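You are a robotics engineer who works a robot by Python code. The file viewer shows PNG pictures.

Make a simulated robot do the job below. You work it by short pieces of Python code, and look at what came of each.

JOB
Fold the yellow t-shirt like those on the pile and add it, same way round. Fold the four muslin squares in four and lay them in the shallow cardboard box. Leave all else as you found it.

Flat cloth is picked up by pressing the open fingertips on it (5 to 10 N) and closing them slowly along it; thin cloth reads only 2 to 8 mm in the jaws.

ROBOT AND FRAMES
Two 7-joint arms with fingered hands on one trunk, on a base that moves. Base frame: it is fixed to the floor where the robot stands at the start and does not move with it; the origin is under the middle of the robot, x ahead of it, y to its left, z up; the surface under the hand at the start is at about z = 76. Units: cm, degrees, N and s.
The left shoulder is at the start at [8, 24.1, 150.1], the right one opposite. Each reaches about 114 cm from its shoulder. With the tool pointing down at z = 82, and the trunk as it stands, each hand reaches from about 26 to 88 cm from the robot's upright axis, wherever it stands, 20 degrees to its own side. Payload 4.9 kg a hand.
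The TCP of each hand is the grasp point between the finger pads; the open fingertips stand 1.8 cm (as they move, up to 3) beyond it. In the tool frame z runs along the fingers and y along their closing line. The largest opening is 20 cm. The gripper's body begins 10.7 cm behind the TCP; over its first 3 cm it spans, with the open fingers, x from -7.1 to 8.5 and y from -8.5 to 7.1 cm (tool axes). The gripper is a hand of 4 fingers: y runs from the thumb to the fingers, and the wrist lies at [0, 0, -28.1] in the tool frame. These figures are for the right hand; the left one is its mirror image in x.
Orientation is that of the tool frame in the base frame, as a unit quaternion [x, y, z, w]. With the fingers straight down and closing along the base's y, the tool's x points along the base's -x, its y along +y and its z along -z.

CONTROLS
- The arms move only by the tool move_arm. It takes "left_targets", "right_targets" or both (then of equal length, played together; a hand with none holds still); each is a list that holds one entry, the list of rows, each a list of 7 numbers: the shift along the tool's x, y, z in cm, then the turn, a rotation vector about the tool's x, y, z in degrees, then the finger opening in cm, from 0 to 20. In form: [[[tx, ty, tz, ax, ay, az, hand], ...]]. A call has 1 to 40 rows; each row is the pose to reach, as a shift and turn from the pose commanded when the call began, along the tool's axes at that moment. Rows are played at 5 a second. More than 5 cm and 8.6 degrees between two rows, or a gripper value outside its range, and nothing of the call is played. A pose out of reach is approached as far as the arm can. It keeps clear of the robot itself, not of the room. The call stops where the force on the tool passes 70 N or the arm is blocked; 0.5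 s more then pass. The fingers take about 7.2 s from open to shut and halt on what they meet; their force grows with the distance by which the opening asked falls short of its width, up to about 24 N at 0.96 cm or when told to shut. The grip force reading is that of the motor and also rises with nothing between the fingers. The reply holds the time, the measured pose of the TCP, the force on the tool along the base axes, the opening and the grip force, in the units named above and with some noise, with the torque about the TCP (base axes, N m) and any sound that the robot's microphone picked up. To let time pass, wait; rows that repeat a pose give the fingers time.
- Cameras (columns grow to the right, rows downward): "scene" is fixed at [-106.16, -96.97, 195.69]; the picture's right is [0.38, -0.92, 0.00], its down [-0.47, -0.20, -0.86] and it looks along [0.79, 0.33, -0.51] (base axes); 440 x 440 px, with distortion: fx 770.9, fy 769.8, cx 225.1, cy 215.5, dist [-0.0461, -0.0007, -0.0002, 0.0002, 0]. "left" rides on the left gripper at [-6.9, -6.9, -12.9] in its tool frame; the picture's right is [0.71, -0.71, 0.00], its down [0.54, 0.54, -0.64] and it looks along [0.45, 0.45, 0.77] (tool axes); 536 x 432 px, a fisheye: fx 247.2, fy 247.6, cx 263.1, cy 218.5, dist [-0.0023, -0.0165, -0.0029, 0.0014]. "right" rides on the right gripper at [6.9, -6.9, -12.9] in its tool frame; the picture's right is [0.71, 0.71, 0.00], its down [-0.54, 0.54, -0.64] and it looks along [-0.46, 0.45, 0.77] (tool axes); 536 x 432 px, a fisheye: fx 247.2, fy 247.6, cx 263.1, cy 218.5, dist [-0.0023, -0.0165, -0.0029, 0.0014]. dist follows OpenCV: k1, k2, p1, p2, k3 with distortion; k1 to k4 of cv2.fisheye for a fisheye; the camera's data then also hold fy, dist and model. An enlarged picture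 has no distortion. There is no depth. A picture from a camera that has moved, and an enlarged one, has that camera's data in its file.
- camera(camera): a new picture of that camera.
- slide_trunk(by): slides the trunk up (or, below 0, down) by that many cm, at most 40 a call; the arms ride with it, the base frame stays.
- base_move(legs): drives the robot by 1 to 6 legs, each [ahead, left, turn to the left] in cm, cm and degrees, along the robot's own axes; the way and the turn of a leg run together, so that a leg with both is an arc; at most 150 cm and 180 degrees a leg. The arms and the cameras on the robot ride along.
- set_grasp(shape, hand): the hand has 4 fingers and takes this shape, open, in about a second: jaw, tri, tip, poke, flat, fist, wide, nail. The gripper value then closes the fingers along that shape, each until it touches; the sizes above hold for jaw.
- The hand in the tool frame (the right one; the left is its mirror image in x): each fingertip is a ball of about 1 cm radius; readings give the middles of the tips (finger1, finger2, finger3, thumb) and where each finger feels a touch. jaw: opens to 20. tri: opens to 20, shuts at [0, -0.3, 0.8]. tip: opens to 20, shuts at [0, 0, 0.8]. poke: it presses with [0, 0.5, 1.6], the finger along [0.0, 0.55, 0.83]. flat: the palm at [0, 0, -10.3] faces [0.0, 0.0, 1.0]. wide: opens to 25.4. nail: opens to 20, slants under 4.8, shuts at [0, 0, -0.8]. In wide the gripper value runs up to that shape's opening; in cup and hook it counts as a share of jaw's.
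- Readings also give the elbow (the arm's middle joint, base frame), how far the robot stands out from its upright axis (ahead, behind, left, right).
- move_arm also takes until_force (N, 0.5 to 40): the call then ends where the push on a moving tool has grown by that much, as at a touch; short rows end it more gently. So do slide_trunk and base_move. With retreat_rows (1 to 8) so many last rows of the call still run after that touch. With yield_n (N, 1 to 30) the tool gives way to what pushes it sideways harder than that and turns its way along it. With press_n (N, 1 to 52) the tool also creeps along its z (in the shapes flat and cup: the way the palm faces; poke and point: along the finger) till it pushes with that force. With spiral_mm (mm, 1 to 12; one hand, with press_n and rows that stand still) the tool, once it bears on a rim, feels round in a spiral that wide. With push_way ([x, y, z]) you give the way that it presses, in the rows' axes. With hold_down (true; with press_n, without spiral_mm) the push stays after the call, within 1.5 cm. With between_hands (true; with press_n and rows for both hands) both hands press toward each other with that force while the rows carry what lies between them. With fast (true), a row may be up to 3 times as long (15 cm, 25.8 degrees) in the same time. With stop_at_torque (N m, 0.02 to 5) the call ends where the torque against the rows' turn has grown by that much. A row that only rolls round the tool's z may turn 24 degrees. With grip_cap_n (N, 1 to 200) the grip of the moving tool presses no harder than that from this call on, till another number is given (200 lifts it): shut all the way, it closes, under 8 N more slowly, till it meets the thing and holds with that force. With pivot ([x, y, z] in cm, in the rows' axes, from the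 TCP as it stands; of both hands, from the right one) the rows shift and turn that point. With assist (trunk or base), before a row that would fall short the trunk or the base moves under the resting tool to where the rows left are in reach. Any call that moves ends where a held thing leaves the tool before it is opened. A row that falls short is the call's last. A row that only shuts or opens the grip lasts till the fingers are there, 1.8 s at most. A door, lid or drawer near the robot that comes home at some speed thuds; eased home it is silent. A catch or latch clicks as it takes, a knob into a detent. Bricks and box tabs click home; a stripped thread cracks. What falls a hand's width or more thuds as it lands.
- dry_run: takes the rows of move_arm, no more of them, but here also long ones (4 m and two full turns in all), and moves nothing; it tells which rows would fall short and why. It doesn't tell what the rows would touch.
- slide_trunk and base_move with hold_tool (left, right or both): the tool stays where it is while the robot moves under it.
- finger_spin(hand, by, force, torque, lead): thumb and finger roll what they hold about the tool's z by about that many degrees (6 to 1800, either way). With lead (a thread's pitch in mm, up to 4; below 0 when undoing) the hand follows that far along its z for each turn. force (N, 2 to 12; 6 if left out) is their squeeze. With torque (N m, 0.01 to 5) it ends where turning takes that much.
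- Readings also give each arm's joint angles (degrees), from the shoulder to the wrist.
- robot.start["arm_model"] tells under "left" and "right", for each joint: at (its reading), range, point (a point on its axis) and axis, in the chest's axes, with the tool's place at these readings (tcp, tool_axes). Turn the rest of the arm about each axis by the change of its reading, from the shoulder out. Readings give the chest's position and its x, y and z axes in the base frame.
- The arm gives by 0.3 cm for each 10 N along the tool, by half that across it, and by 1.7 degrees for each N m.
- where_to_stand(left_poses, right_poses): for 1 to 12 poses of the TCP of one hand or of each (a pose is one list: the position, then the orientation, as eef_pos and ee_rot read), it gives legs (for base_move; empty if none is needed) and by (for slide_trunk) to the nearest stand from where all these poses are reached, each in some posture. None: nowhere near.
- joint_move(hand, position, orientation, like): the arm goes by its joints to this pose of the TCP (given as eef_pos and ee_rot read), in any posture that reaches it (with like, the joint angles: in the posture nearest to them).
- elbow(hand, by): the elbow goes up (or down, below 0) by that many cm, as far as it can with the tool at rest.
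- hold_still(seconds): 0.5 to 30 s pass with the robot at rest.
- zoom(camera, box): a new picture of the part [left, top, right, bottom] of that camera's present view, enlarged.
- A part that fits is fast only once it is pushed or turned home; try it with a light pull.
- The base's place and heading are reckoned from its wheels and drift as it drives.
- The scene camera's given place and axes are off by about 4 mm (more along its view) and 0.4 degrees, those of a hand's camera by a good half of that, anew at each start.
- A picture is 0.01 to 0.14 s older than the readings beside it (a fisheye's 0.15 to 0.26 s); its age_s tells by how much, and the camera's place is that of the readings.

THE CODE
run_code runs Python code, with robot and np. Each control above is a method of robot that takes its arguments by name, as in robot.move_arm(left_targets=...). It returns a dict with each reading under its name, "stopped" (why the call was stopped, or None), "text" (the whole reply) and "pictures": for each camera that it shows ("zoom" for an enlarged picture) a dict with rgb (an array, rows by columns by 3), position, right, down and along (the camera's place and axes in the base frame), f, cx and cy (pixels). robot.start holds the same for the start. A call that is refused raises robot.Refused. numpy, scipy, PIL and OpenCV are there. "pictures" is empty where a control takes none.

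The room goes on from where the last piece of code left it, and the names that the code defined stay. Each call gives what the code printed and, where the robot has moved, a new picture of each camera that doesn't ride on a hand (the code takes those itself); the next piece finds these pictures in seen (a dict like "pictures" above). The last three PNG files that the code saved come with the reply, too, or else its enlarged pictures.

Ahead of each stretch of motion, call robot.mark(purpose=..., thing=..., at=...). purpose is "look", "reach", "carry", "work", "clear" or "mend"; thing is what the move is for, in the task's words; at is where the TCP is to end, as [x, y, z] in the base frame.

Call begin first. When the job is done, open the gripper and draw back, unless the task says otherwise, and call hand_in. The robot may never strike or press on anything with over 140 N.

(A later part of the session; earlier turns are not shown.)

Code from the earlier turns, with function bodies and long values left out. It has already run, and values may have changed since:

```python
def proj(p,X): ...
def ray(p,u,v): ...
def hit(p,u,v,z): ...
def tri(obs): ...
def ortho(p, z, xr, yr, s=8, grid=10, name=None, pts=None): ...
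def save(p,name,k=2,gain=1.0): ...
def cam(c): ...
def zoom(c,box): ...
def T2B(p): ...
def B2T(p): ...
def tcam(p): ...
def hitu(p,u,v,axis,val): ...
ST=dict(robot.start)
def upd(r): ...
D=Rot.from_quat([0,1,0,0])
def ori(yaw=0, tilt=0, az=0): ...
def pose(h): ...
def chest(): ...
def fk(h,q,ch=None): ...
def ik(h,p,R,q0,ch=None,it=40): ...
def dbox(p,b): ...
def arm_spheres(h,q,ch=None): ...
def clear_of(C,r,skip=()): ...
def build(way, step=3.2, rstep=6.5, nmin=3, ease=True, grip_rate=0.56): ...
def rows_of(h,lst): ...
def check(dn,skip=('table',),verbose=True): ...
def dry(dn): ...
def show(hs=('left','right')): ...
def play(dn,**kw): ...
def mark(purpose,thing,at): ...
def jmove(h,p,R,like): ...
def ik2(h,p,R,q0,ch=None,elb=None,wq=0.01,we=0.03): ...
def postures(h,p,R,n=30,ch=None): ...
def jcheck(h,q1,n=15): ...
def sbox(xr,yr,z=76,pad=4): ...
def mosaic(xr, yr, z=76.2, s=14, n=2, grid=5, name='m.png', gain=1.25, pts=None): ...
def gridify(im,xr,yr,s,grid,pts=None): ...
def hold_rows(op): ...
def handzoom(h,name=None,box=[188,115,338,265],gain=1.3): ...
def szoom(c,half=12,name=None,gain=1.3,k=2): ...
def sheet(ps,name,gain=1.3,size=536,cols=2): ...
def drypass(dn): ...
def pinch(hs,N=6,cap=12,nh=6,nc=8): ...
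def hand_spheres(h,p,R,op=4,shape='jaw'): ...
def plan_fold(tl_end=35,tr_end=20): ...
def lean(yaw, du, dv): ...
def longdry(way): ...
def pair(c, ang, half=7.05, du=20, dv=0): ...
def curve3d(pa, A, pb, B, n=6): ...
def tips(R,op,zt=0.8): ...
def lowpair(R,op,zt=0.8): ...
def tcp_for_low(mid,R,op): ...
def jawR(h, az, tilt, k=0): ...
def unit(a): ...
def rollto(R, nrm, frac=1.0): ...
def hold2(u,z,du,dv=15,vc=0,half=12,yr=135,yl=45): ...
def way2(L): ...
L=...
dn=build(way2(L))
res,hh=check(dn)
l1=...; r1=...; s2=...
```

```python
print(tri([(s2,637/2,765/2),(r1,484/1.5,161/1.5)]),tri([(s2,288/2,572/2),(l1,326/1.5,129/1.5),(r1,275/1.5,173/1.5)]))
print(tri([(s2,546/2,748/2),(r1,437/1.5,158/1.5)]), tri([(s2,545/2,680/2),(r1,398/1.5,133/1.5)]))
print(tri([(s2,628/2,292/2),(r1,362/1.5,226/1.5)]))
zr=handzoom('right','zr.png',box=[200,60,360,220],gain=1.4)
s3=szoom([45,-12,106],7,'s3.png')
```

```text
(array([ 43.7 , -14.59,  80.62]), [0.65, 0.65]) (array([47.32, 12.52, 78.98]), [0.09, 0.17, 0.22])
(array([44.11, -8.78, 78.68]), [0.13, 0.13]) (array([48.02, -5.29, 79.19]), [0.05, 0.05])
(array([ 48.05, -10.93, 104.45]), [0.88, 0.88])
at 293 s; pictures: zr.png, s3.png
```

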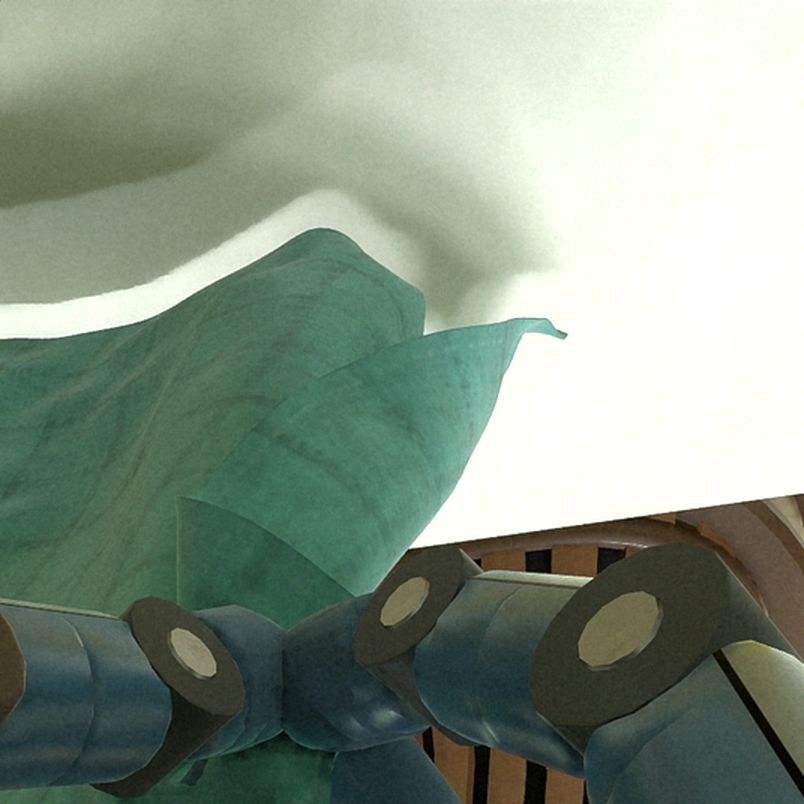

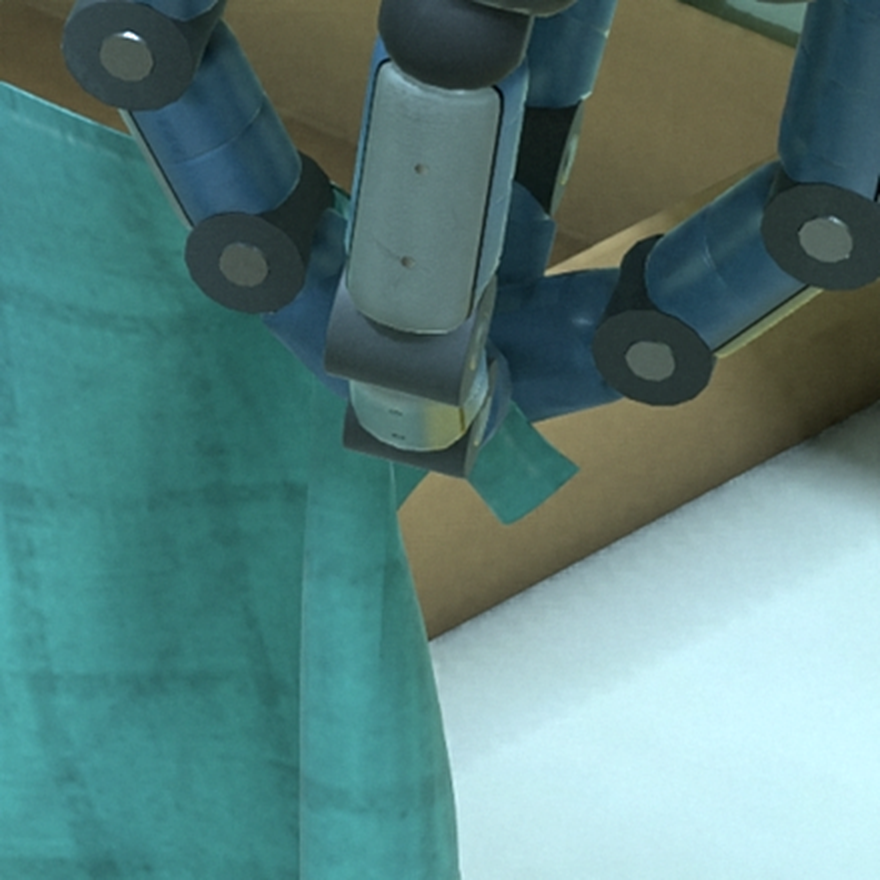

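```python
L=[hold2(47.5,103.5,2,8,half=11.9,vc=0,yr=120,yl=60),hold2(55,97.5,14,8,half=11.9,vc=0,yr=126,yl=54),hold2(63,90.5,36,10,half=11.9,vc=0,yr=133,yl=47)]
dn=build(way2(L),step=2.6);res,hh=check(dn)
if drypass(dn) and min(res[h][0][0] for h in res)>2:
    mark('work','teal muslin square, lay its lower half',(63,-12,90.5));play(dn);show()
    s2=szoom([55,0,82],22,'s2.png')
```

```text
check left hand (5.8, 'shelf', 7) arm (18.5, 'shelf', 8) ikerr 0 q [  34.   80. -132.  100.   19.  -44. -111.]
 check right hand (5.8, 'shelf', 7) arm (18.5, 'shelf', 8) ikerr 0 q [  36.   79. -131.  100.   19.  -44. -114.]
 rows 12 hand-hand (12.7, 2)
 left: p[63.   11.88 90.43] z[ 0.58 -0.16 -0.8 ] y[-0.56  0.63 -0.54] open 1.59 grip 24.0 F[-2.9  1.   0.3] elbow[ 34.  47. 138.] q[  36   78 -130  101   19  -45 -115]
 right: p[ 63.08 -12.02  90.6 ] z[ 0.59  0.15 -0.79] y[-0.56 -0.63 -0.54] open 2.22 grip 23.8 F[ 1.  -0.9  2.3] elbow[ 35. -47. 139.] q[  36   79 -131  101   19  -45 -113]
 t 296.3 stopped None
at 297 s; pictures: scene, s2.png
```

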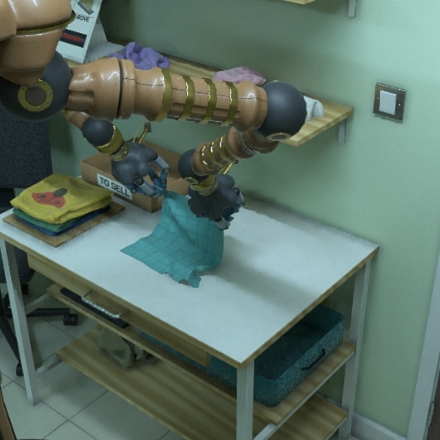

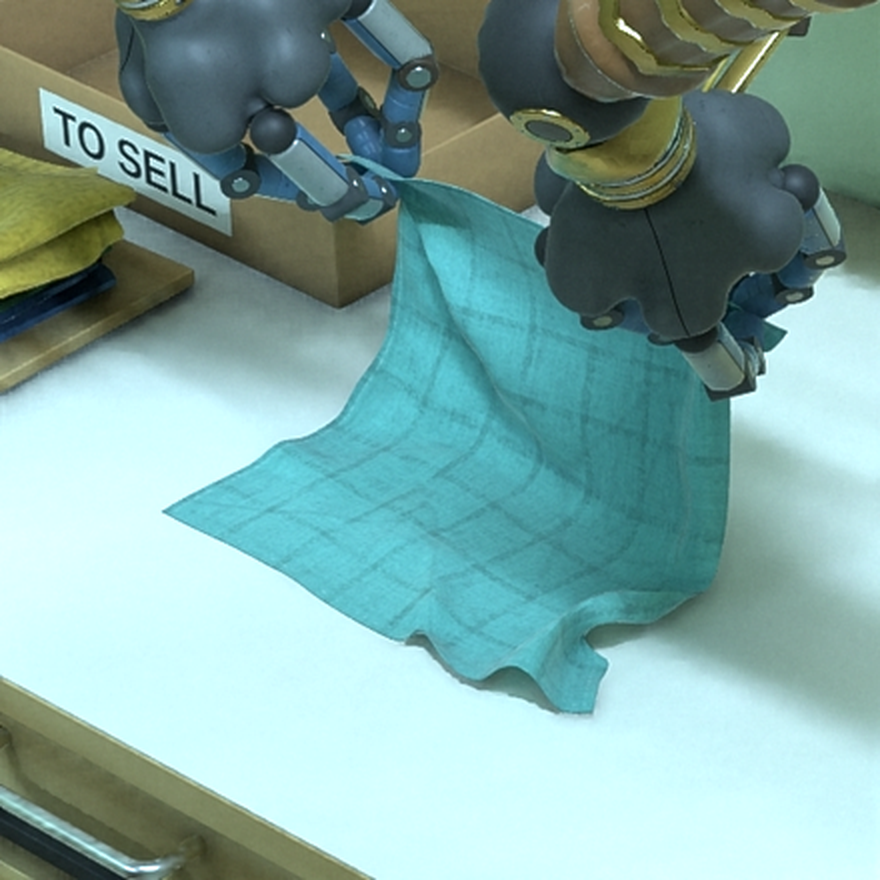

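```python
for a in [(163,511),(300,585),(400,641),(480,680),(560,712),(592,713),(607,665),(712,590),(340,415)]: print(a,hit(s2,a[0]/2,a[1]/2,76.3).round(1))
r1=tcam(cam('right'));save(r1,'r.png',1.5,1.3)
s3=szoom([50,-10,77],8,'s3.png')
```

```text
(163, 511) [47.7 13.  76.3]
(300, 585) [47.2  2.8 76.3]
(400, 641) [46.8 -4.4 76.3]
(480, 680) [46.8 -9.6 76.3]
(560, 712) [ 47.2 -14.3  76.3]
(592, 713) [ 48.1 -15.6  76.3]
(607, 665) [ 51.6 -13.6  76.3]
(712, 590) [ 59.8 -13.5  76.3]
(340, 415) [60.1 12.3 76.3]
at 297 s; pictures: r.png, s3.png
```

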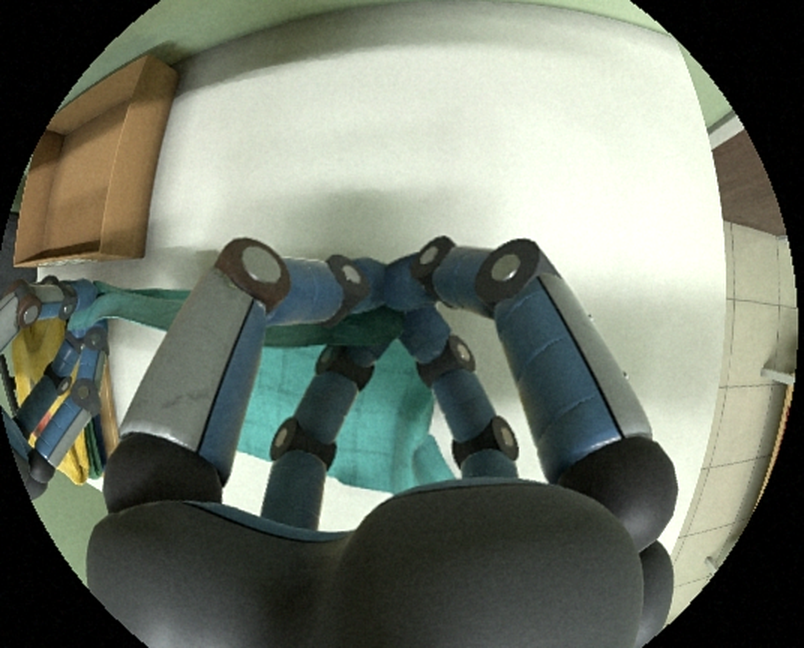

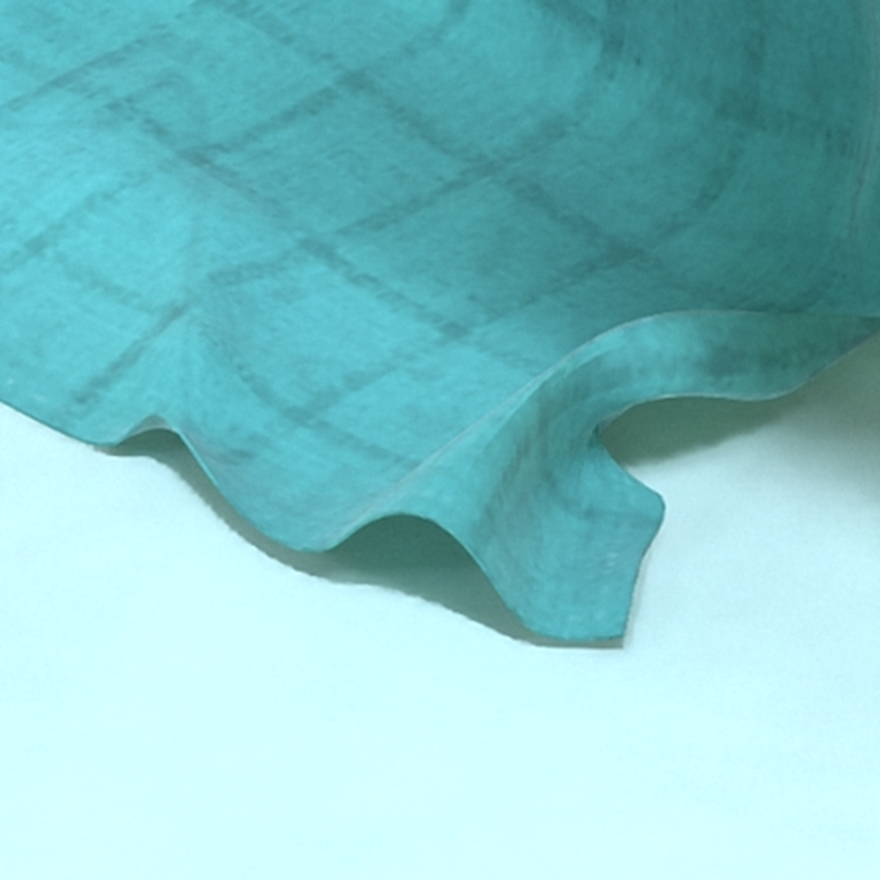

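```python
L=[hold2(69,89.5,45,12,half=11.9,vc=0,yr=135,yl=45)]
dn=build(way2(L),step=2.6);res,hh=check(dn)
if drypass(dn) and min(res[h][0][0] for h in res)>2:
    mark('work','teal muslin square, lay its lower half',(69,-12,89.5));play(dn);show()
    s2=szoom([58,0,82],22,'s2.png')
```

```text
check left hand (6.3, 'shelf', 2) arm (16.5, 'shelf', 4) ikerr 0 q [  36.   72. -127.   91.    6.  -42. -113.]
 check right hand (6.3, 'shelf', 2) arm (16.5, 'shelf', 4) ikerr 0 q [  37.   73. -129.   91.    5.  -41. -111.]
 rows 5 hand-hand (14.1, 0)
 left: p[69.04 11.92 89.52] z[ 0.71 -0.18 -0.68] y[-0.44  0.64 -0.63] open 1.59 grip 24.1 F[-3.2  2.3  0.3] elbow[ 33.  47. 134.] q[  36   72 -128   92    5  -42 -112]
 right: p[ 68.99 -11.83  89.45] z[ 0.7   0.19 -0.69] y[-0.44 -0.64 -0.63] open 2.22 grip 24.1 F[ 0.4 -2.8  2.2] elbow[ 34. -46. 135.] q[  36   73 -129   92    4  -42 -111]
 t 298.2 stopped None
at 298 s; pictures: scene, s2.png
```

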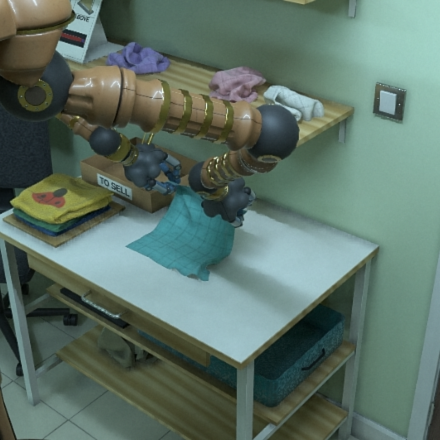

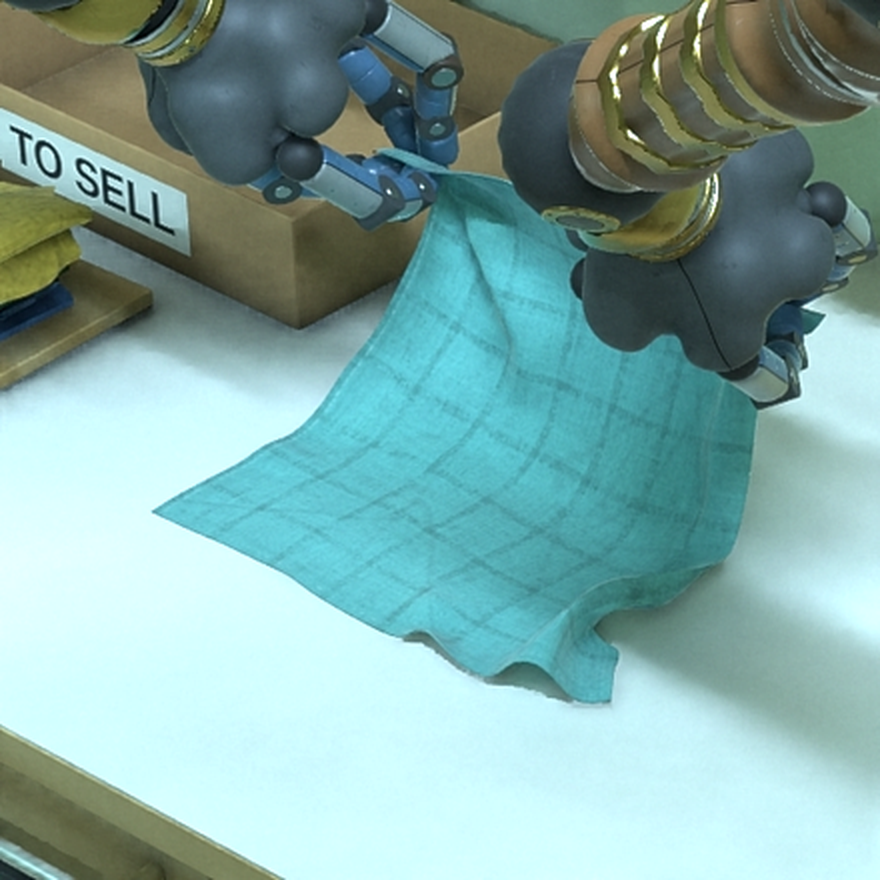

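```python
for a in [(153,512),(300,583),(400,638),(487,677),(580,701),(611,702)]: print(a,hit(s2,a[0]/2,a[1]/2,76.3).round(1))
bl=hit(s2,153/2,512/2,76.3)+[0.3,0,0];br=hit(s2,595/2,702/2,76.3)+[0.3,0,0]
vl=bl[1]-1.6;vc=vl-11.9
ue=(bl[0]+br[0])/2+2.3
L=[hold2(64,88.5,46,12,half=11.9,vc=vc/2),hold2(58,84.5,48,12,half=11.9,vc=vc),hold2(ue,80,50,10,half=11.9,vc=vc)]
dn=build(way2(L),step=2.4);res,hh=check(dn);print(ue,vc)
if drypass(dn) and min(res[h][0][0] for h in res)>2:
    mark('work','teal muslin square, first fold',(ue,vc-11.9,80));play(dn,until_force=12);show()
    s2=szoom([56,0,79],20,'s2.png')
    l1=tcam(cam('left'));save(l1,'l.png',1.5,1.3);r1=tcam(cam('right'));save(r1,'r.png',1.5,1.3)
```

```text
(153, 512) [50.2 13.2 76.3]
(300, 583) [50.1  2.9 76.3]
(400, 638) [49.7 -4.2 76.3]
(487, 677) [49.9 -9.7 76.3]
(580, 701) [ 51.2 -14.5  76.3]
(611, 702) [ 52.1 -15.7  76.3]
 check left hand (6.9, 'shelf', 0) arm (16.0, 'pile', 9) ikerr 0 q [  45.   57. -138.   98.  -20.  -56. -106.]
 check right hand (6.9, 'shelf', 0) arm (17.7, 'shelf', 0) ikerr 0 q [  47.   58. -139.   98.  -21.  -55. -105.]
 rows 10 hand-hand (14.0, 8)
53.47181149715128 -0.2793533046436636
 left: p[53.46 11.67 80.09] z[ 0.76 -0.15 -0.63] y[-0.41  0.65 -0.64] open 1.59 grip 24.1 F[-1.5  3.1  0.7] elbow[ 25.  48. 123.] q[  46   57 -138   98  -20  -56 -106]
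 right: p[ 53.39 -12.28  79.99] z[ 0.76  0.15 -0.63] y[-0.41 -0.65 -0.65] open 2.22 grip 23.9 F[ 1.5 -2.4  4.4] elbow[ 25. -48. 124.] q[  47   58 -140   98  -21  -56 -105]
 t 306.5 stopped None
at 307 s; pictures: scene, s2.png, l.png, r.png
```

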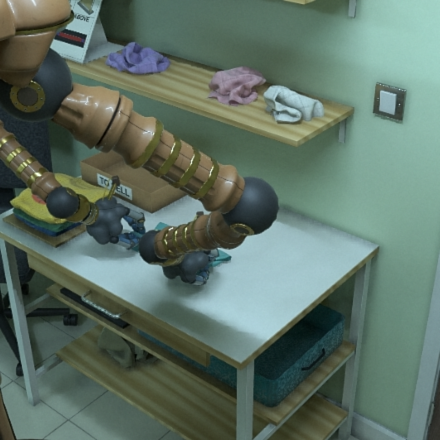

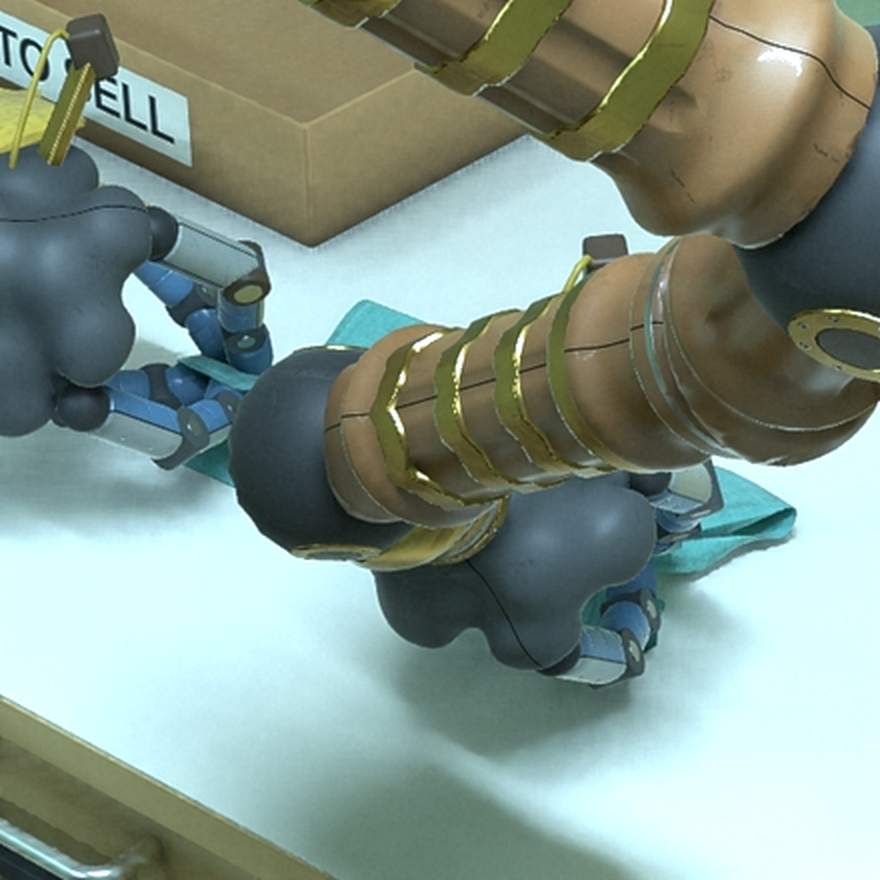

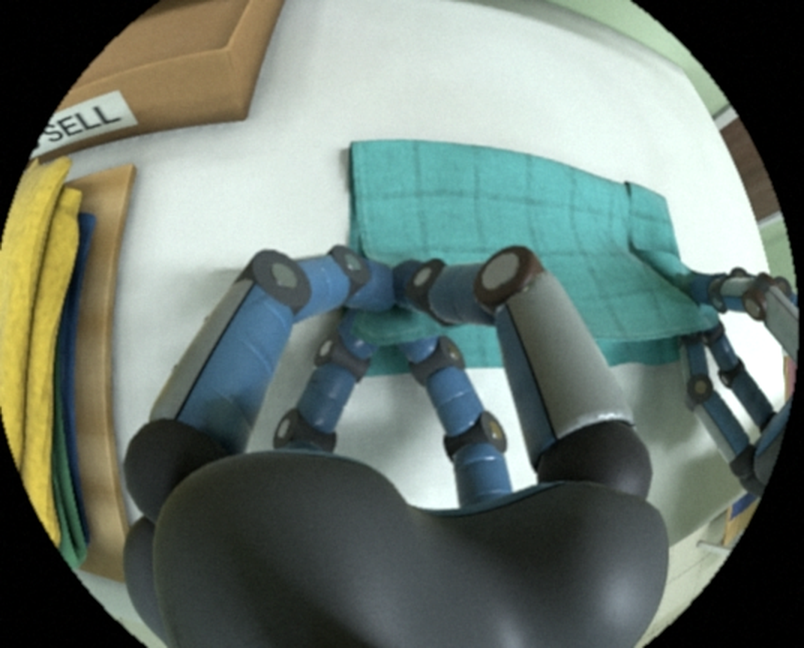

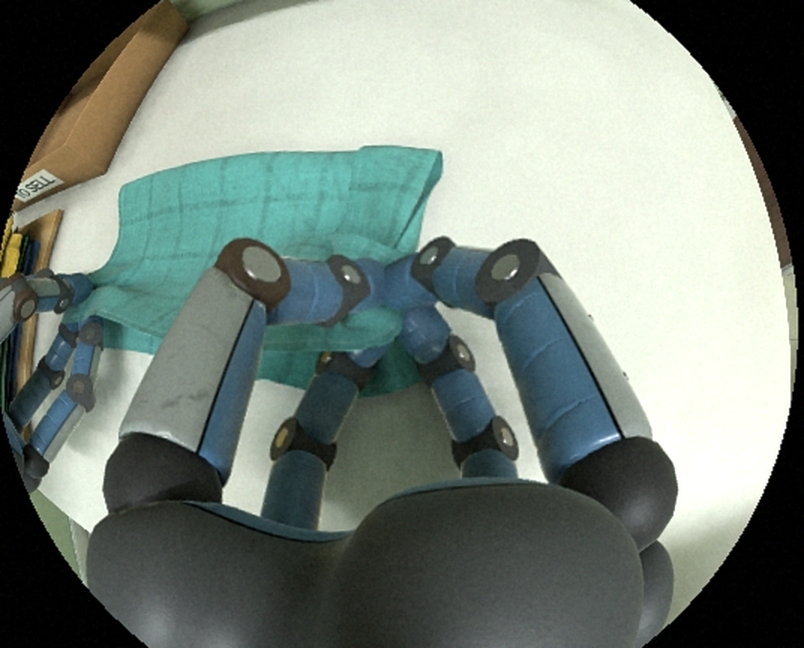

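```python
for a in [(372,376),(440,368),(500,367),(640,363)]: print(hit(l1,a[0]/1.5,a[1]/1.5,76.3).round(1))
for a in [(352,143),(440,141),(540,160),(630,183),(665,199)]: print('crease',hit(l1,a[0]/1.5,a[1]/1.5,77).round(1))
for a in [(120,187),(260,153),(362,147),(441,153)]: print('crease r',hit(r1,a[0]/1.5,a[1]/1.5,77).round(1))
print(tri([(l1,598/1.5,341/1.5),(r1,290/1.5,350/1.5)]))
print({k:ST[k] for k in ST if 'stand' in k or 'chest' in k or 'base' in k})
```

```text
[50.8 12.5 76.3]
[51.   8.7 76.3]
[50.8  5.2 76.3]
[49.9 -6.4 76.3]
crease [64.9 13.  77. ]
crease [65.3  7.3 77. ]
crease [64.7 -0.1 77. ]
crease [64.3 -9.3 77. ]
crease [ 63.6 -13.9  77. ]
crease r [65.  14.6 77. ]
crease r [65.  -1.4 77. ]
crease r [64.5 -9.  77. ]
crease r [ 63.8 -14.   77. ]
(array([51.93, -4.61, 73.77]), [0.09, 0.09])
{'stands out': [66.0, 30.0, 57.0, 57.0], 'chest position': [-9.23, 2.92, 149.94], 'chest axes': [[0.9604, -0.2786, -0.0038], [0.2786, 0.9604, 0.0001], [0.0037, -0.0012, 1.0]]}
at 307 s; pictures: none, as the robot has not moved
```

```python
def hh_dist(a,b):
    C,r=hand_spheres('left',*a);D_,s=hand_spheres('right',*b)
    return round(float((np.linalg.norm(C[:,None]-D_[None],axis=2)-r[:,None]-s[None]).min()),1)
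def pair2(c,ang,half,du,dv,sp=10,yl=0,yr=0,op=4.):
    # ang 0: right hand at +u ; -90: right hand at -v. sp: each hand's fingers lean inward by sp. yl,yr: roll from 'camera outside'
    d=np.array([np.cos(np.radians(ang)),np.sin(np.radians(ang)),0]);c=np.array(c,float)
    Rt=ori(0,np.hypot(du,dv),np.degrees(np.arctan2(dv,du)))*D.inv()
    Rl=Rt*ori(225+ang+yl,sp,ang);Rr=Rt*ori(135+ang+yr,sp,ang+180)
    return (c-half*d,Rl,op),(c+half*d,Rr,op)
a,b=pair2((57.6,-1,78.5),0,5,10,0)
print('cam l',a[1].apply([-6.9,-6.9,0]).round(1),'cam r',b[1].apply([6.9,-6.9,0]).round(1))
for half,sp,yl,yr in [(5,10,0,0),(5,10,-90,0),(5,14,-90,0),(5.4,12,-90,0),(5,10,-45,0),(5,14,-45,0),(5.6,14,-90,0),(6,14,-90,0)]:
    up_=pair2((57.6,-1,88),0,7.5,10,0,sp,yl,yr);a,b=pair2((57.6,-1,78.5),0,half,8,0,sp,yl,yr)
    t=longdry(way2([hold2(50,88,40),up_,(a,b)]))
    print(half,sp,yl,yr,hh_dist(a,b),t[:260].replace('\n',' | '))
```

```text
cam l [-9.2  0.  -3.3] cam r [ 9.8 -0.   0. ]
5 10 0 0 0.4 right hand would fall short: row 3 (row 3: joint 7 at its end (1 is at the shoulder); short by 5.7 cm and 1.0 degrees; another posture of the arm reaches the last pose; with assist the robot looks for a place from which the rows are in reach) | left fingertips a
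5 10 -90 0 0.4 right hand would fall short: row 3 (row 3: joint 7 at its end (1 is at the shoulder); short by 5.7 cm and 1.0 degrees; another posture of the arm reaches the last pose; with assist the robot looks for a place from which the rows are in reach) | left fingertips a
5 14 -90 0 1.0 right hand would fall short: row 2, 3 (row 2: joint 7 at its end (1 is at the shoulder); short by 0.9 cm and 2.0 degrees; another posture of the arm reaches the last pose; with assist the robot looks for a place from which the rows are in reach) | left fingertip
5.4 12 -90 0 1.4 right hand would fall short: row 3 (row 3: joint 7 at its end (1 is at the shoulder); short by 9.3 cm and 3.0 degrees; another posture of the arm reaches the last pose; with assist the robot looks for a place from which the rows are in reach) | left fingertips a
5 10 -45 0 2.1 right hand would fall short: row 3 (row 3: joint 7 at its end (1 is at the shoulder); short by 5.7 cm and 1.0 degrees; another posture of the arm reaches the last pose; with assist the robot looks for a place from which the rows are in reach) | left fingertips a
5 14 -45 0 2.5 right hand would fall short: row 2, 3 (row 2: joint 7 at its end (1 is at the shoulder); short by 0.9 cm and 2.0 degrees; another posture of the arm reaches the last pose; with assist the robot looks for a place from which the rows are in reach) | left fingertip
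5.6 14 -90 0 2.2 right hand would fall short: row 2, 3 (row 2: joint 7 at its end (1 is at the shoulder); short by 0.9 cm and 2.0 degrees; another posture of the arm reaches the last pose; with assist the robot looks for a place from which the rows are in reach) | left fingertip
6 14 -90 0 3.0 right hand would fall short: row 2, 3 (row 2: joint 7 at its end (1 is at the shoulder); short by 0.9 cm and 2.0 degrees; another posture of the arm reaches the last pose; with assist the robot looks for a place from which the rows are in reach) | left fingertip
at 307 s; pictures: scene
```

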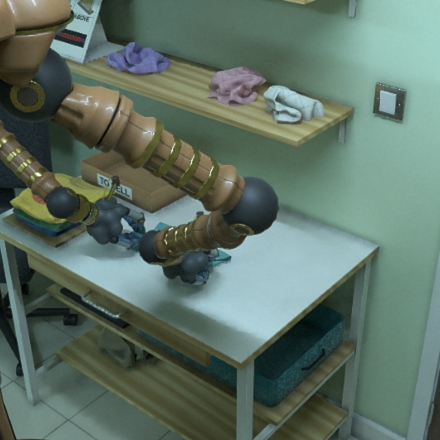

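```python
for (yr,dur,dvr),(yl,dul,dvl) in [((90,0,10),(135,18,-5)),((90,-2,15),(135,18,-5)),((45,0,10),(135,18,-5)),((45,0,10),(180,18,-5)),((135,3,18),(135,18,-8)),((135,3,18),(180,18,-8)),((110,0,15),(135,18,-8))]:
    a=((52.6,-1,78.5),lean(yl,dul,dvl),4.);b=((62.6,-1,78.5),lean(yr,dur,dvr),4.)
    au=((50.6,1,88),a[1],4.);bu=((62,-4,88),b[1],4.)
    t=longdry(way2([hold2(50,88,40),(au,bu),(a,b)]))
    qr,e=ik(  'right',np.array(b[0]),b[1],ST['right_joint angles'],it=100);ql,e2=ik('left',np.array(a[0]),a[1],ST['left_joint angles'],it=100)
    print(yr,dur,dvr,yl,dul,dvl,hh_dist((np.array(a[0]),*a[1:]),(np.array(b[0]),*b[1:])),qr.round(),ql.round(),t.split('fingertips')[0][:260].replace('\n',' | '))
```

```text
90 0 10 135 18 -5 0.5 [  16.   60. -104.   55.   79.  -55. -136.] [ 34.  29. -89.  86.  17. -73. -80.] every row is in reach | left 
90 -2 15 135 18 -5 0.3 [  16.   60. -106.   53.   89.  -52. -144.] [ 34.  29. -89.  86.  17. -73. -80.] every row is in reach | left 
45 0 10 135 18 -5 0.2 [ 16.  48. -80.  55.  58. -67. -97.] [ 34.  29. -89.  86.  17. -73. -80.] every row is in reach | left 
45 0 10 180 18 -5 0.8 [ 16.  48. -80.  55.  58. -67. -97.] [ 29.  17. -71.  86.   8. -75. -47.] every row is in reach | left 
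135 3 18 135 18 -8 0.6 [  20.   63. -114.   60.   90.  -42. -171.] [ 37.  29. -91.  87.  19. -70. -80.] right hand would fall short: row 2, 3 (row 2: joint 7 at its end (1 is at the shoulder); short by 0.4 cm and 1.0 degrees; another posture of the arm reaches the last pose; with assist the robot looks for a place from which the rows are in reach) | left 
135 3 18 180 18 -8 -0.1 [  20.   63. -114.   60.   90.  -42. -171.] [ 32.  17. -73.  87.  10. -73. -49.] right hand would fall short: row 3 (row 3: joint 7 at its end (1 is at the shoulder); short by 9.0 cm and 1.0 degrees; another posture of the arm reaches the last pose; with assist the robot looks for a place from which the rows are in reach) | left 
110 0 15 135 18 -8 -0.9 [  15.   66. -118.   56.   98.  -44. -161.] [ 37.  29. -91.  87.  19. -70. -80.] every row is in reach | left
at 307 s; pictures: scene
```

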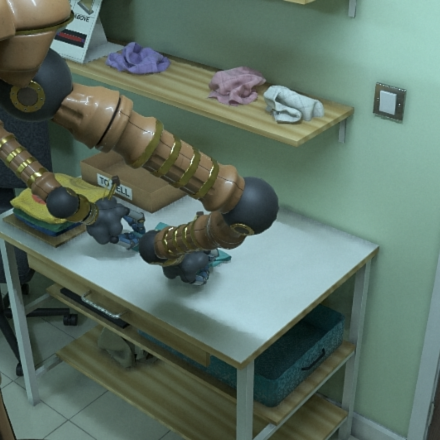

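```python
import itertools
out=[]
for yr,dur,dvr,yl,dul,dvl in itertools.product([45,60,75,90],[-8,-4,0],[0,8,15],[135,150,165,180,195,225],[14,18],[0,-8,-14]):
    if np.hypot(dul,dvl)>20.5: continue
    a=(np.array((52.4,-1,78.5)),lean(yl,dul,dvl),4.);b=(np.array((62.8,-1,78.5)),lean(yr,dur,dvr),4.)
    out.append((hh_dist(a,b),yr,dur,dvr,yl,dul,dvl))
out.sort(reverse=True)
for o in out[:12]: print(o)
for yr,yl in [(45,135),(90,135),(45,180),(90,180)]:
    print([o for o in out if o[1]==yr and o[4]==yl][:4])
```

```text
(2.8, 60, -8, 15, 150, 18, 0)
(2.8, 60, -8, 8, 150, 18, -8)
(2.6, 60, -8, 15, 150, 14, 0)
(2.6, 60, -8, 8, 150, 14, -8)
(2.5, 60, -4, 15, 150, 18, 0)
(2.5, 60, -4, 8, 150, 18, -8)
(2.5, 45, -8, 0, 180, 18, 0)
(2.4, 60, -8, 8, 150, 18, 0)
(2.4, 60, -8, 0, 150, 14, -14)
(2.4, 45, -4, 15, 165, 18, 0)
(2.4, 45, -4, 8, 165, 18, -8)
(2.4, 45, -4, 0, 180, 18, 0)
[(1.8, 45, -8, 15, 135, 14, -14), (1.7, 45, -8, 15, 135, 18, -8), (1.5, 45, -8, 15, 135, 14, -8), (1.4, 45, -4, 15, 135, 14, -14)]
[(2.2, 90, -8, 0, 135, 18, 0), (2.2, 90, -8, 0, 135, 14, 0), (1.9, 90, -4, 0, 135, 18, 0), (1.9, 90, -4, 0, 135, 14, 0)]
[(2.5, 45, -8, 0, 180, 18, 0), (2.4, 45, -4, 0, 180, 18, 0), (2.3, 45, -4, 0, 180, 14, 0), (2.3, 45, -8, 0, 180, 14, 0)]
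[(-0.1, 90, -8, 15, 180, 14, -14), (-0.2, 90, 0, 15, 180, 14, -14), (-0.2, 90, -4, 15, 180, 18, -8), (-0.2, 90, -4, 15, 180, 14, -8)]
at 307 s; pictures: none, as the robot has not moved
```

```python
def setop(pr,o): return tuple((p,R,o) for p,R,_ in pr)
RLp,RRp=lean(135,15,0),lean(90,-4,0)
L=[setop(hold2(ue-0.3,80.3,50,10,half=11.9,vc=vc),4.2),setop(hold2(ue-4.5,81.3,50,10,half=11.9,vc=vc),4.5),setop(hold2(ue-5,87,40,8,half=11.9,vc=vc,yl=65,yr=125),4.5),
   (((49.5,2,90),RLp,4.2),((62.5,-4,90),RRp,4.2))]
dn=build(way2(L));res,hh=check(dn)
if drypass(dn) and hh[0]>1.5 and min(res[h][0][0] for h in res)>2:
    mark('clear','teal muslin square, let go of first fold',(62.5,-4,90));play(dn);show()
    s2=szoom([56,0,79],20,'s2.png')
    l1=tcam(cam('left'));save(l1,'l.png',1.5,1.3);r1=tcam(cam('right'));save(r1,'r.png',1.5,1.3)
```

```text
check left hand (10.8, 'pile', 0) arm (16.1, 'pile', 0) ikerr 0 q [ 38.  34. -91. 104.  21. -93. -76.]
 check right hand (1.1, 'shelf', 25) arm (1.7, 'shelf', 25) ikerr 0 q [  19.   67.  -99.   67.   75.  -75. -128.]
 rows 26 hand-hand (1.4, 24)
at 307 s; pictures: scene
```

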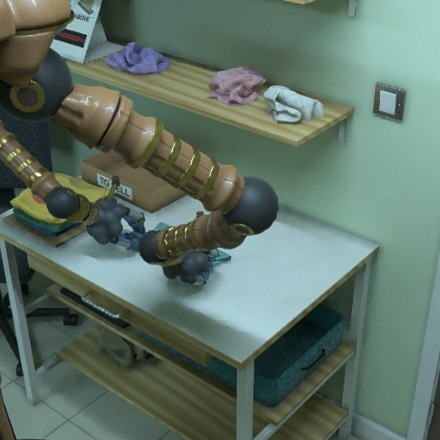

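```python
L[-1]=(((48,4,88),lean(135,17,0),4.2),((60.5,-6,88),lean(90,3,0),4.2))
dn=build(way2(L));res,hh=check(dn)
if drypass(dn) and hh[0]>1.5 and min(res[h][0][0] for h in res)>2:
    mark('clear','teal muslin square, let go of first fold',(60.5,-6,88));play(dn);show()
    s2=szoom([56,0,79],20,'s2.png')
    l1=tcam(cam('left'));save(l1,'l.png',1.5,1.3);r1=tcam(cam('right'));save(r1,'r.png',1.5,1.3)
```

```text
check left hand (10.8, 'pile', 0) arm (16.1, 'pile', 0) ikerr 0 q [ 46.  32. -98. 106.  17. -91. -77.]
 check right hand (6.1, 'shelf', 25) arm (6.3, 'shelf', 25) ikerr 0 q [  26.   64. -103.   78.   64.  -71. -121.]
 rows 26 hand-hand (3.2, 21)
 left: p[48.04  4.08 87.96] z[ 0.29  0.   -0.96] y[-0.68 -0.71 -0.21] open 4.23 grip 0.1 F[-2.2  1.2  0.7] elbow[ 16.  38. 112.] q[ 47  32 -99 107  17 -91 -77]
 right: p[60.6  -5.94 87.94] z[ 0.05 -0.   -1.  ] y[-1.   -0.01 -0.05] open 4.14 grip 0.1 F[-0.7 -0.7  1.5] elbow[ 35. -38. 129.] q[  26   64 -102   79   62  -73 -120]
 t 313.6 stopped None
at 314 s; pictures: scene, s2.png, l.png, r.png
```

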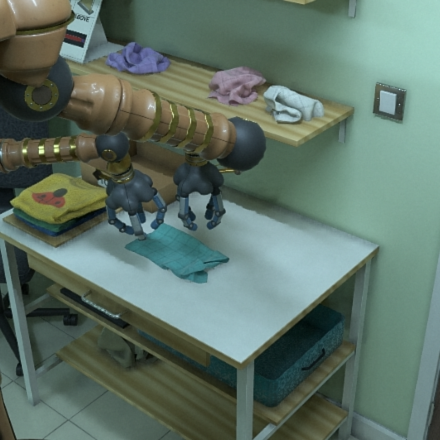

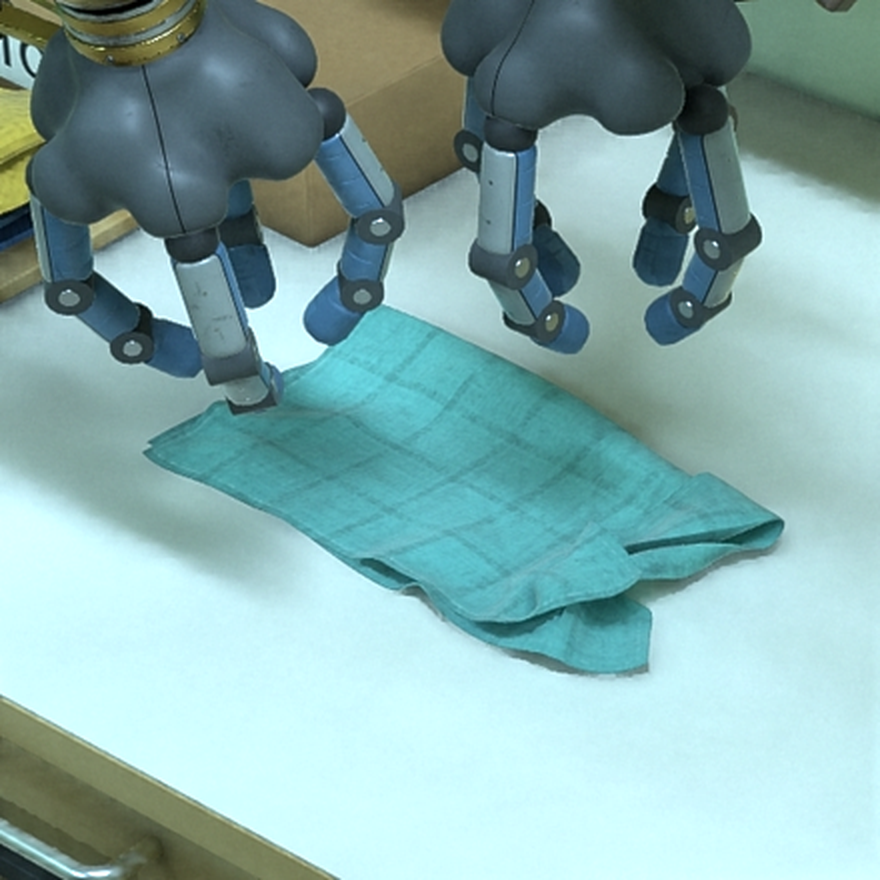

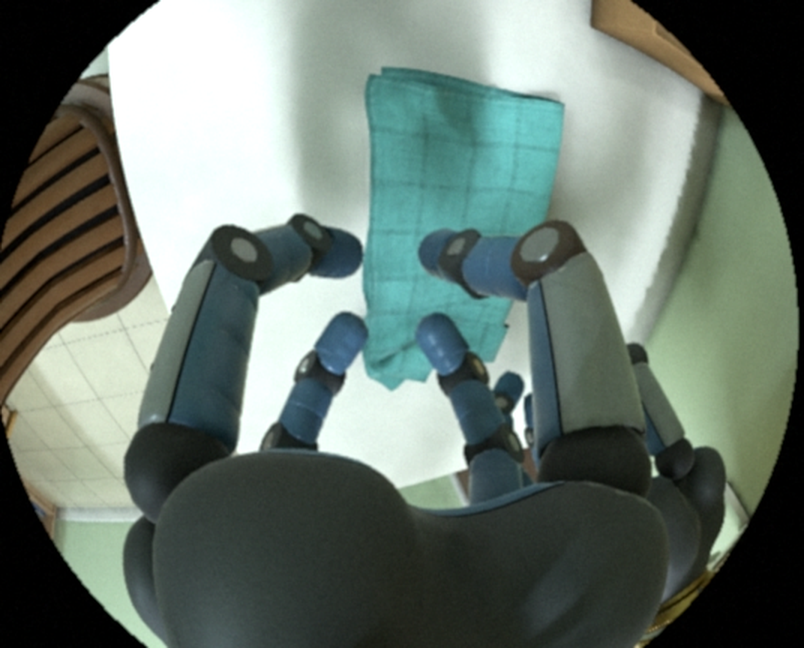

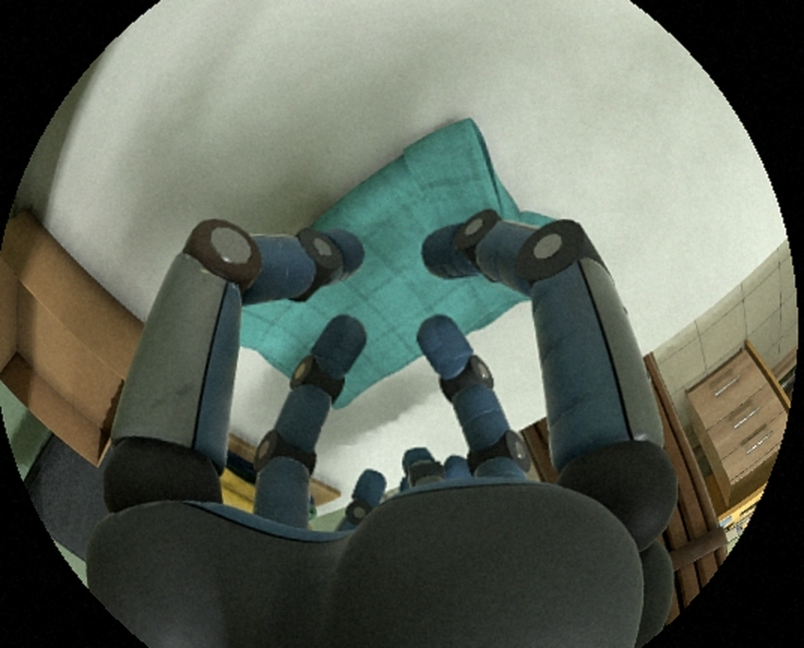

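```python
s3=szoom([56,-11,77],8,'s3.png')
zr=handzoom('right','zr.png',box=[240,60,400,220],gain=1.4)
mosaic((44,70),(-22,18),z=77,s=22,n=3,name='m.png')
```

```text
at 314 s; pictures: s3.png, zr.png, m.png
```

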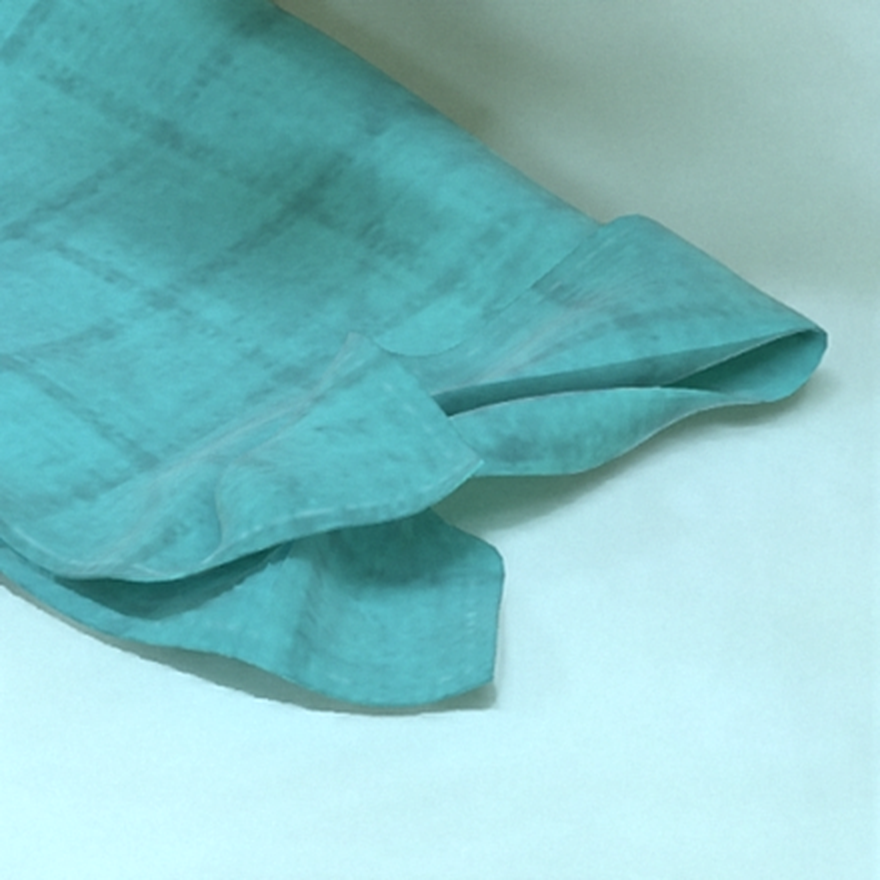

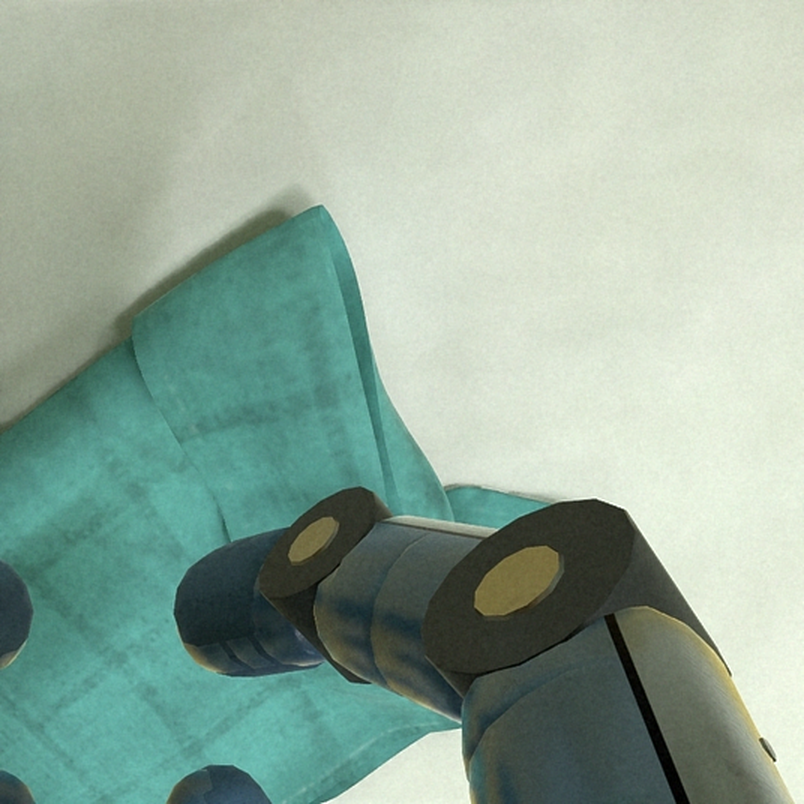

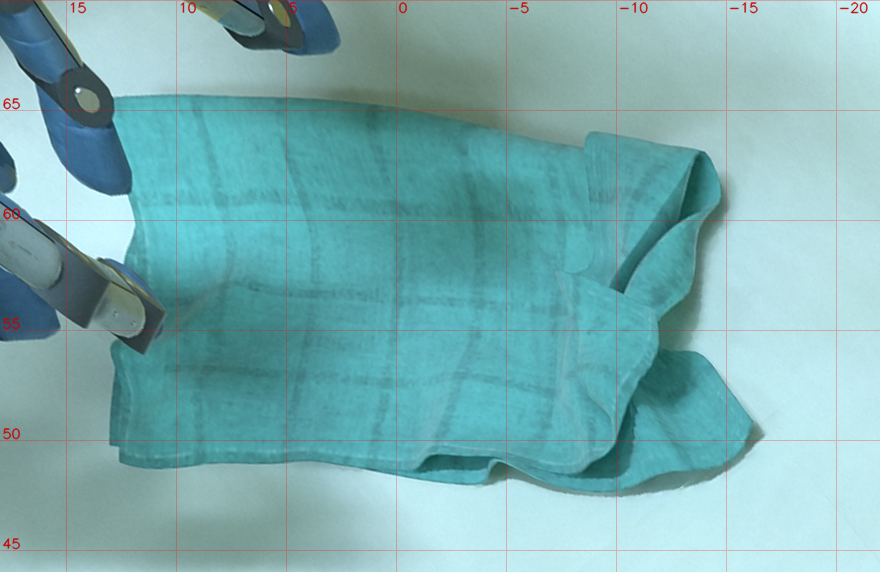

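```python
zl=handzoom('left','zl.png',box=[225,185,345,305],gain=1.3)
for zt in (77,78,79,80): 
    p=hit(s3,481/2,464/2,zt);print(p.round(1),(proj(zl,[p])[0]*1.5).round(),(proj(zr,[p])[0]*1.5).round())
```

```text
[ 55.9 -11.8  77. ] [432. 353.] [404. 498.]
[ 54.8 -12.7  78. ] [401. 420.] [468. 517.]
[ 53.7 -13.7  79. ] [370. 489.] [537. 537.]
[ 52.6 -14.6  80. ] [338. 560.] [611. 559.]
at 314 s; pictures: zl.png
```

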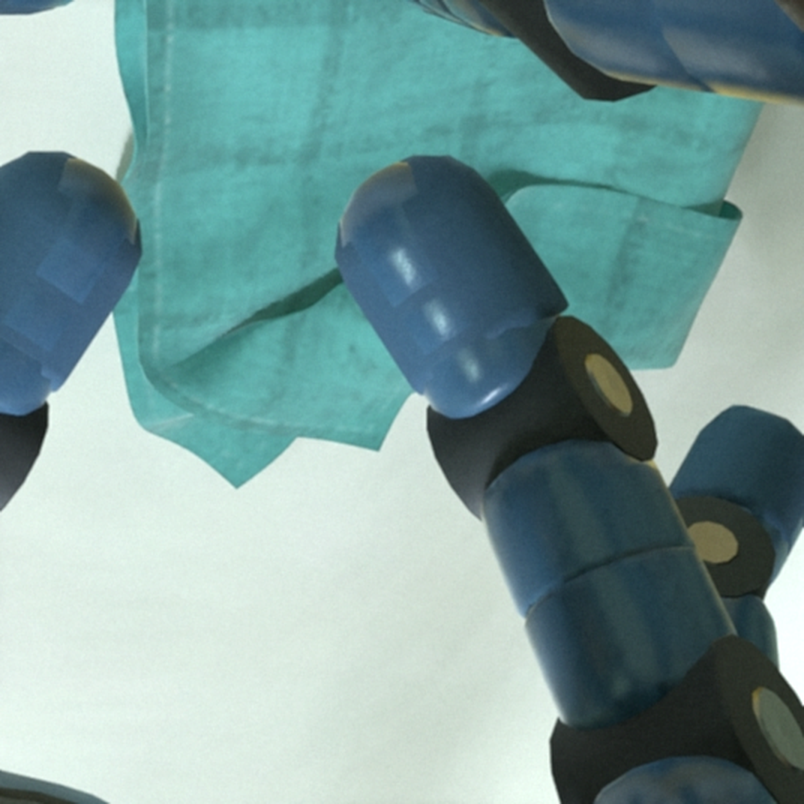

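```python
RLp,RRp=lean(135,11,0),lean(90,-5,0)
def tcp_at(pt,R): return np.array(pt,float)-R.apply([0,0,0.8])
a=(tcp_at((51.7,-1.7,78.5),RLp),RLp,4.0);b=(tcp_at((62.4,-1.7,78.3),RRp),RRp,4.0)
print(hh_dist(a,b),a[0],b[0])
L=[((a[0]+[-0.8,0.5,3.2],RLp,4.0),(b[0]+[0,-0.5,3.2],RRp,4.0)),(a,b)]
dn=build(way2(L),step=2.4);res,hh=check(dn)
if drypass(dn) and hh[0]>1.2 and min(res[h][0][0] for h in res)>2:
    mark('reach','teal muslin square, middle of the strip',b[0]);play(dn);show()
    s2=szoom([57,-2,80],11,'s2.png')
```

```text
2.1 [51.5473528  -1.7        79.28530175] [62.46972459 -1.7        79.09695576]
 check left hand (19.8, 'shelf', 4) arm (20.0, 'shelf', 4) ikerr 0 q [ 25.  33. -85.  83.  23. -81. -77.]
 check right hand (1.2, 'shelf', 3) arm (1.4, 'shelf', 3) ikerr 0 q [   8.   58.  -96.   46.   73.  -68. -137.]
 rows 7 hand-hand (0.6, 2)
at 314 s; pictures: scene
```

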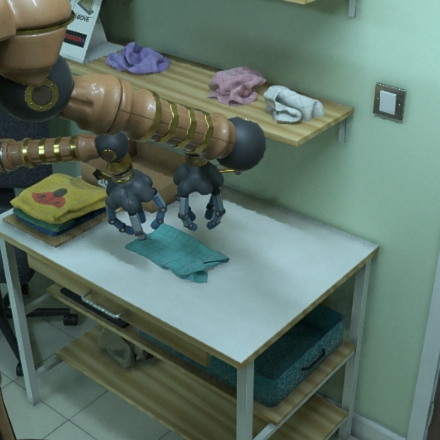

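```python
RLp,RRp=lean(135,12,0),lean(90,-3.5,0)
a=(tcp_at((51.7,-1.7,78.5),RLp),RLp,4.0);b=(tcp_at((62.4,-1.7,78.3),RRp),RRp,4.0)
L=[((np.array([48.8,-1.2,83.]),lean(135,15,0),4.0),(np.array([61.5,-2.2,82.5]),lean(90,0,0),4.0)),(a,b)]
dn=build(way2(L),step=2.4);res,hh=check(dn)
if drypass(dn) and hh[0]>1.2 and min(res[h][0][0] for h in res)>2:
    mark('reach','teal muslin square, middle of the strip',b[0]);play(dn);show()
    s2=szoom([57,-2,80],11,'s2.png')
```

```text
check left hand (20.3, 'shelf', 6) arm (20.5, 'shelf', 6) ikerr 0 q [ 26.  33. -86.  84.  22. -81. -77.]
 check right hand (3.7, 'shelf', 4) arm (3.9, 'shelf', 4) ikerr 0 q [   9.   58.  -96.   49.   71.  -68. -135.]
 rows 7 hand-hand (0.9, 1)
at 314 s; pictures: scene
```

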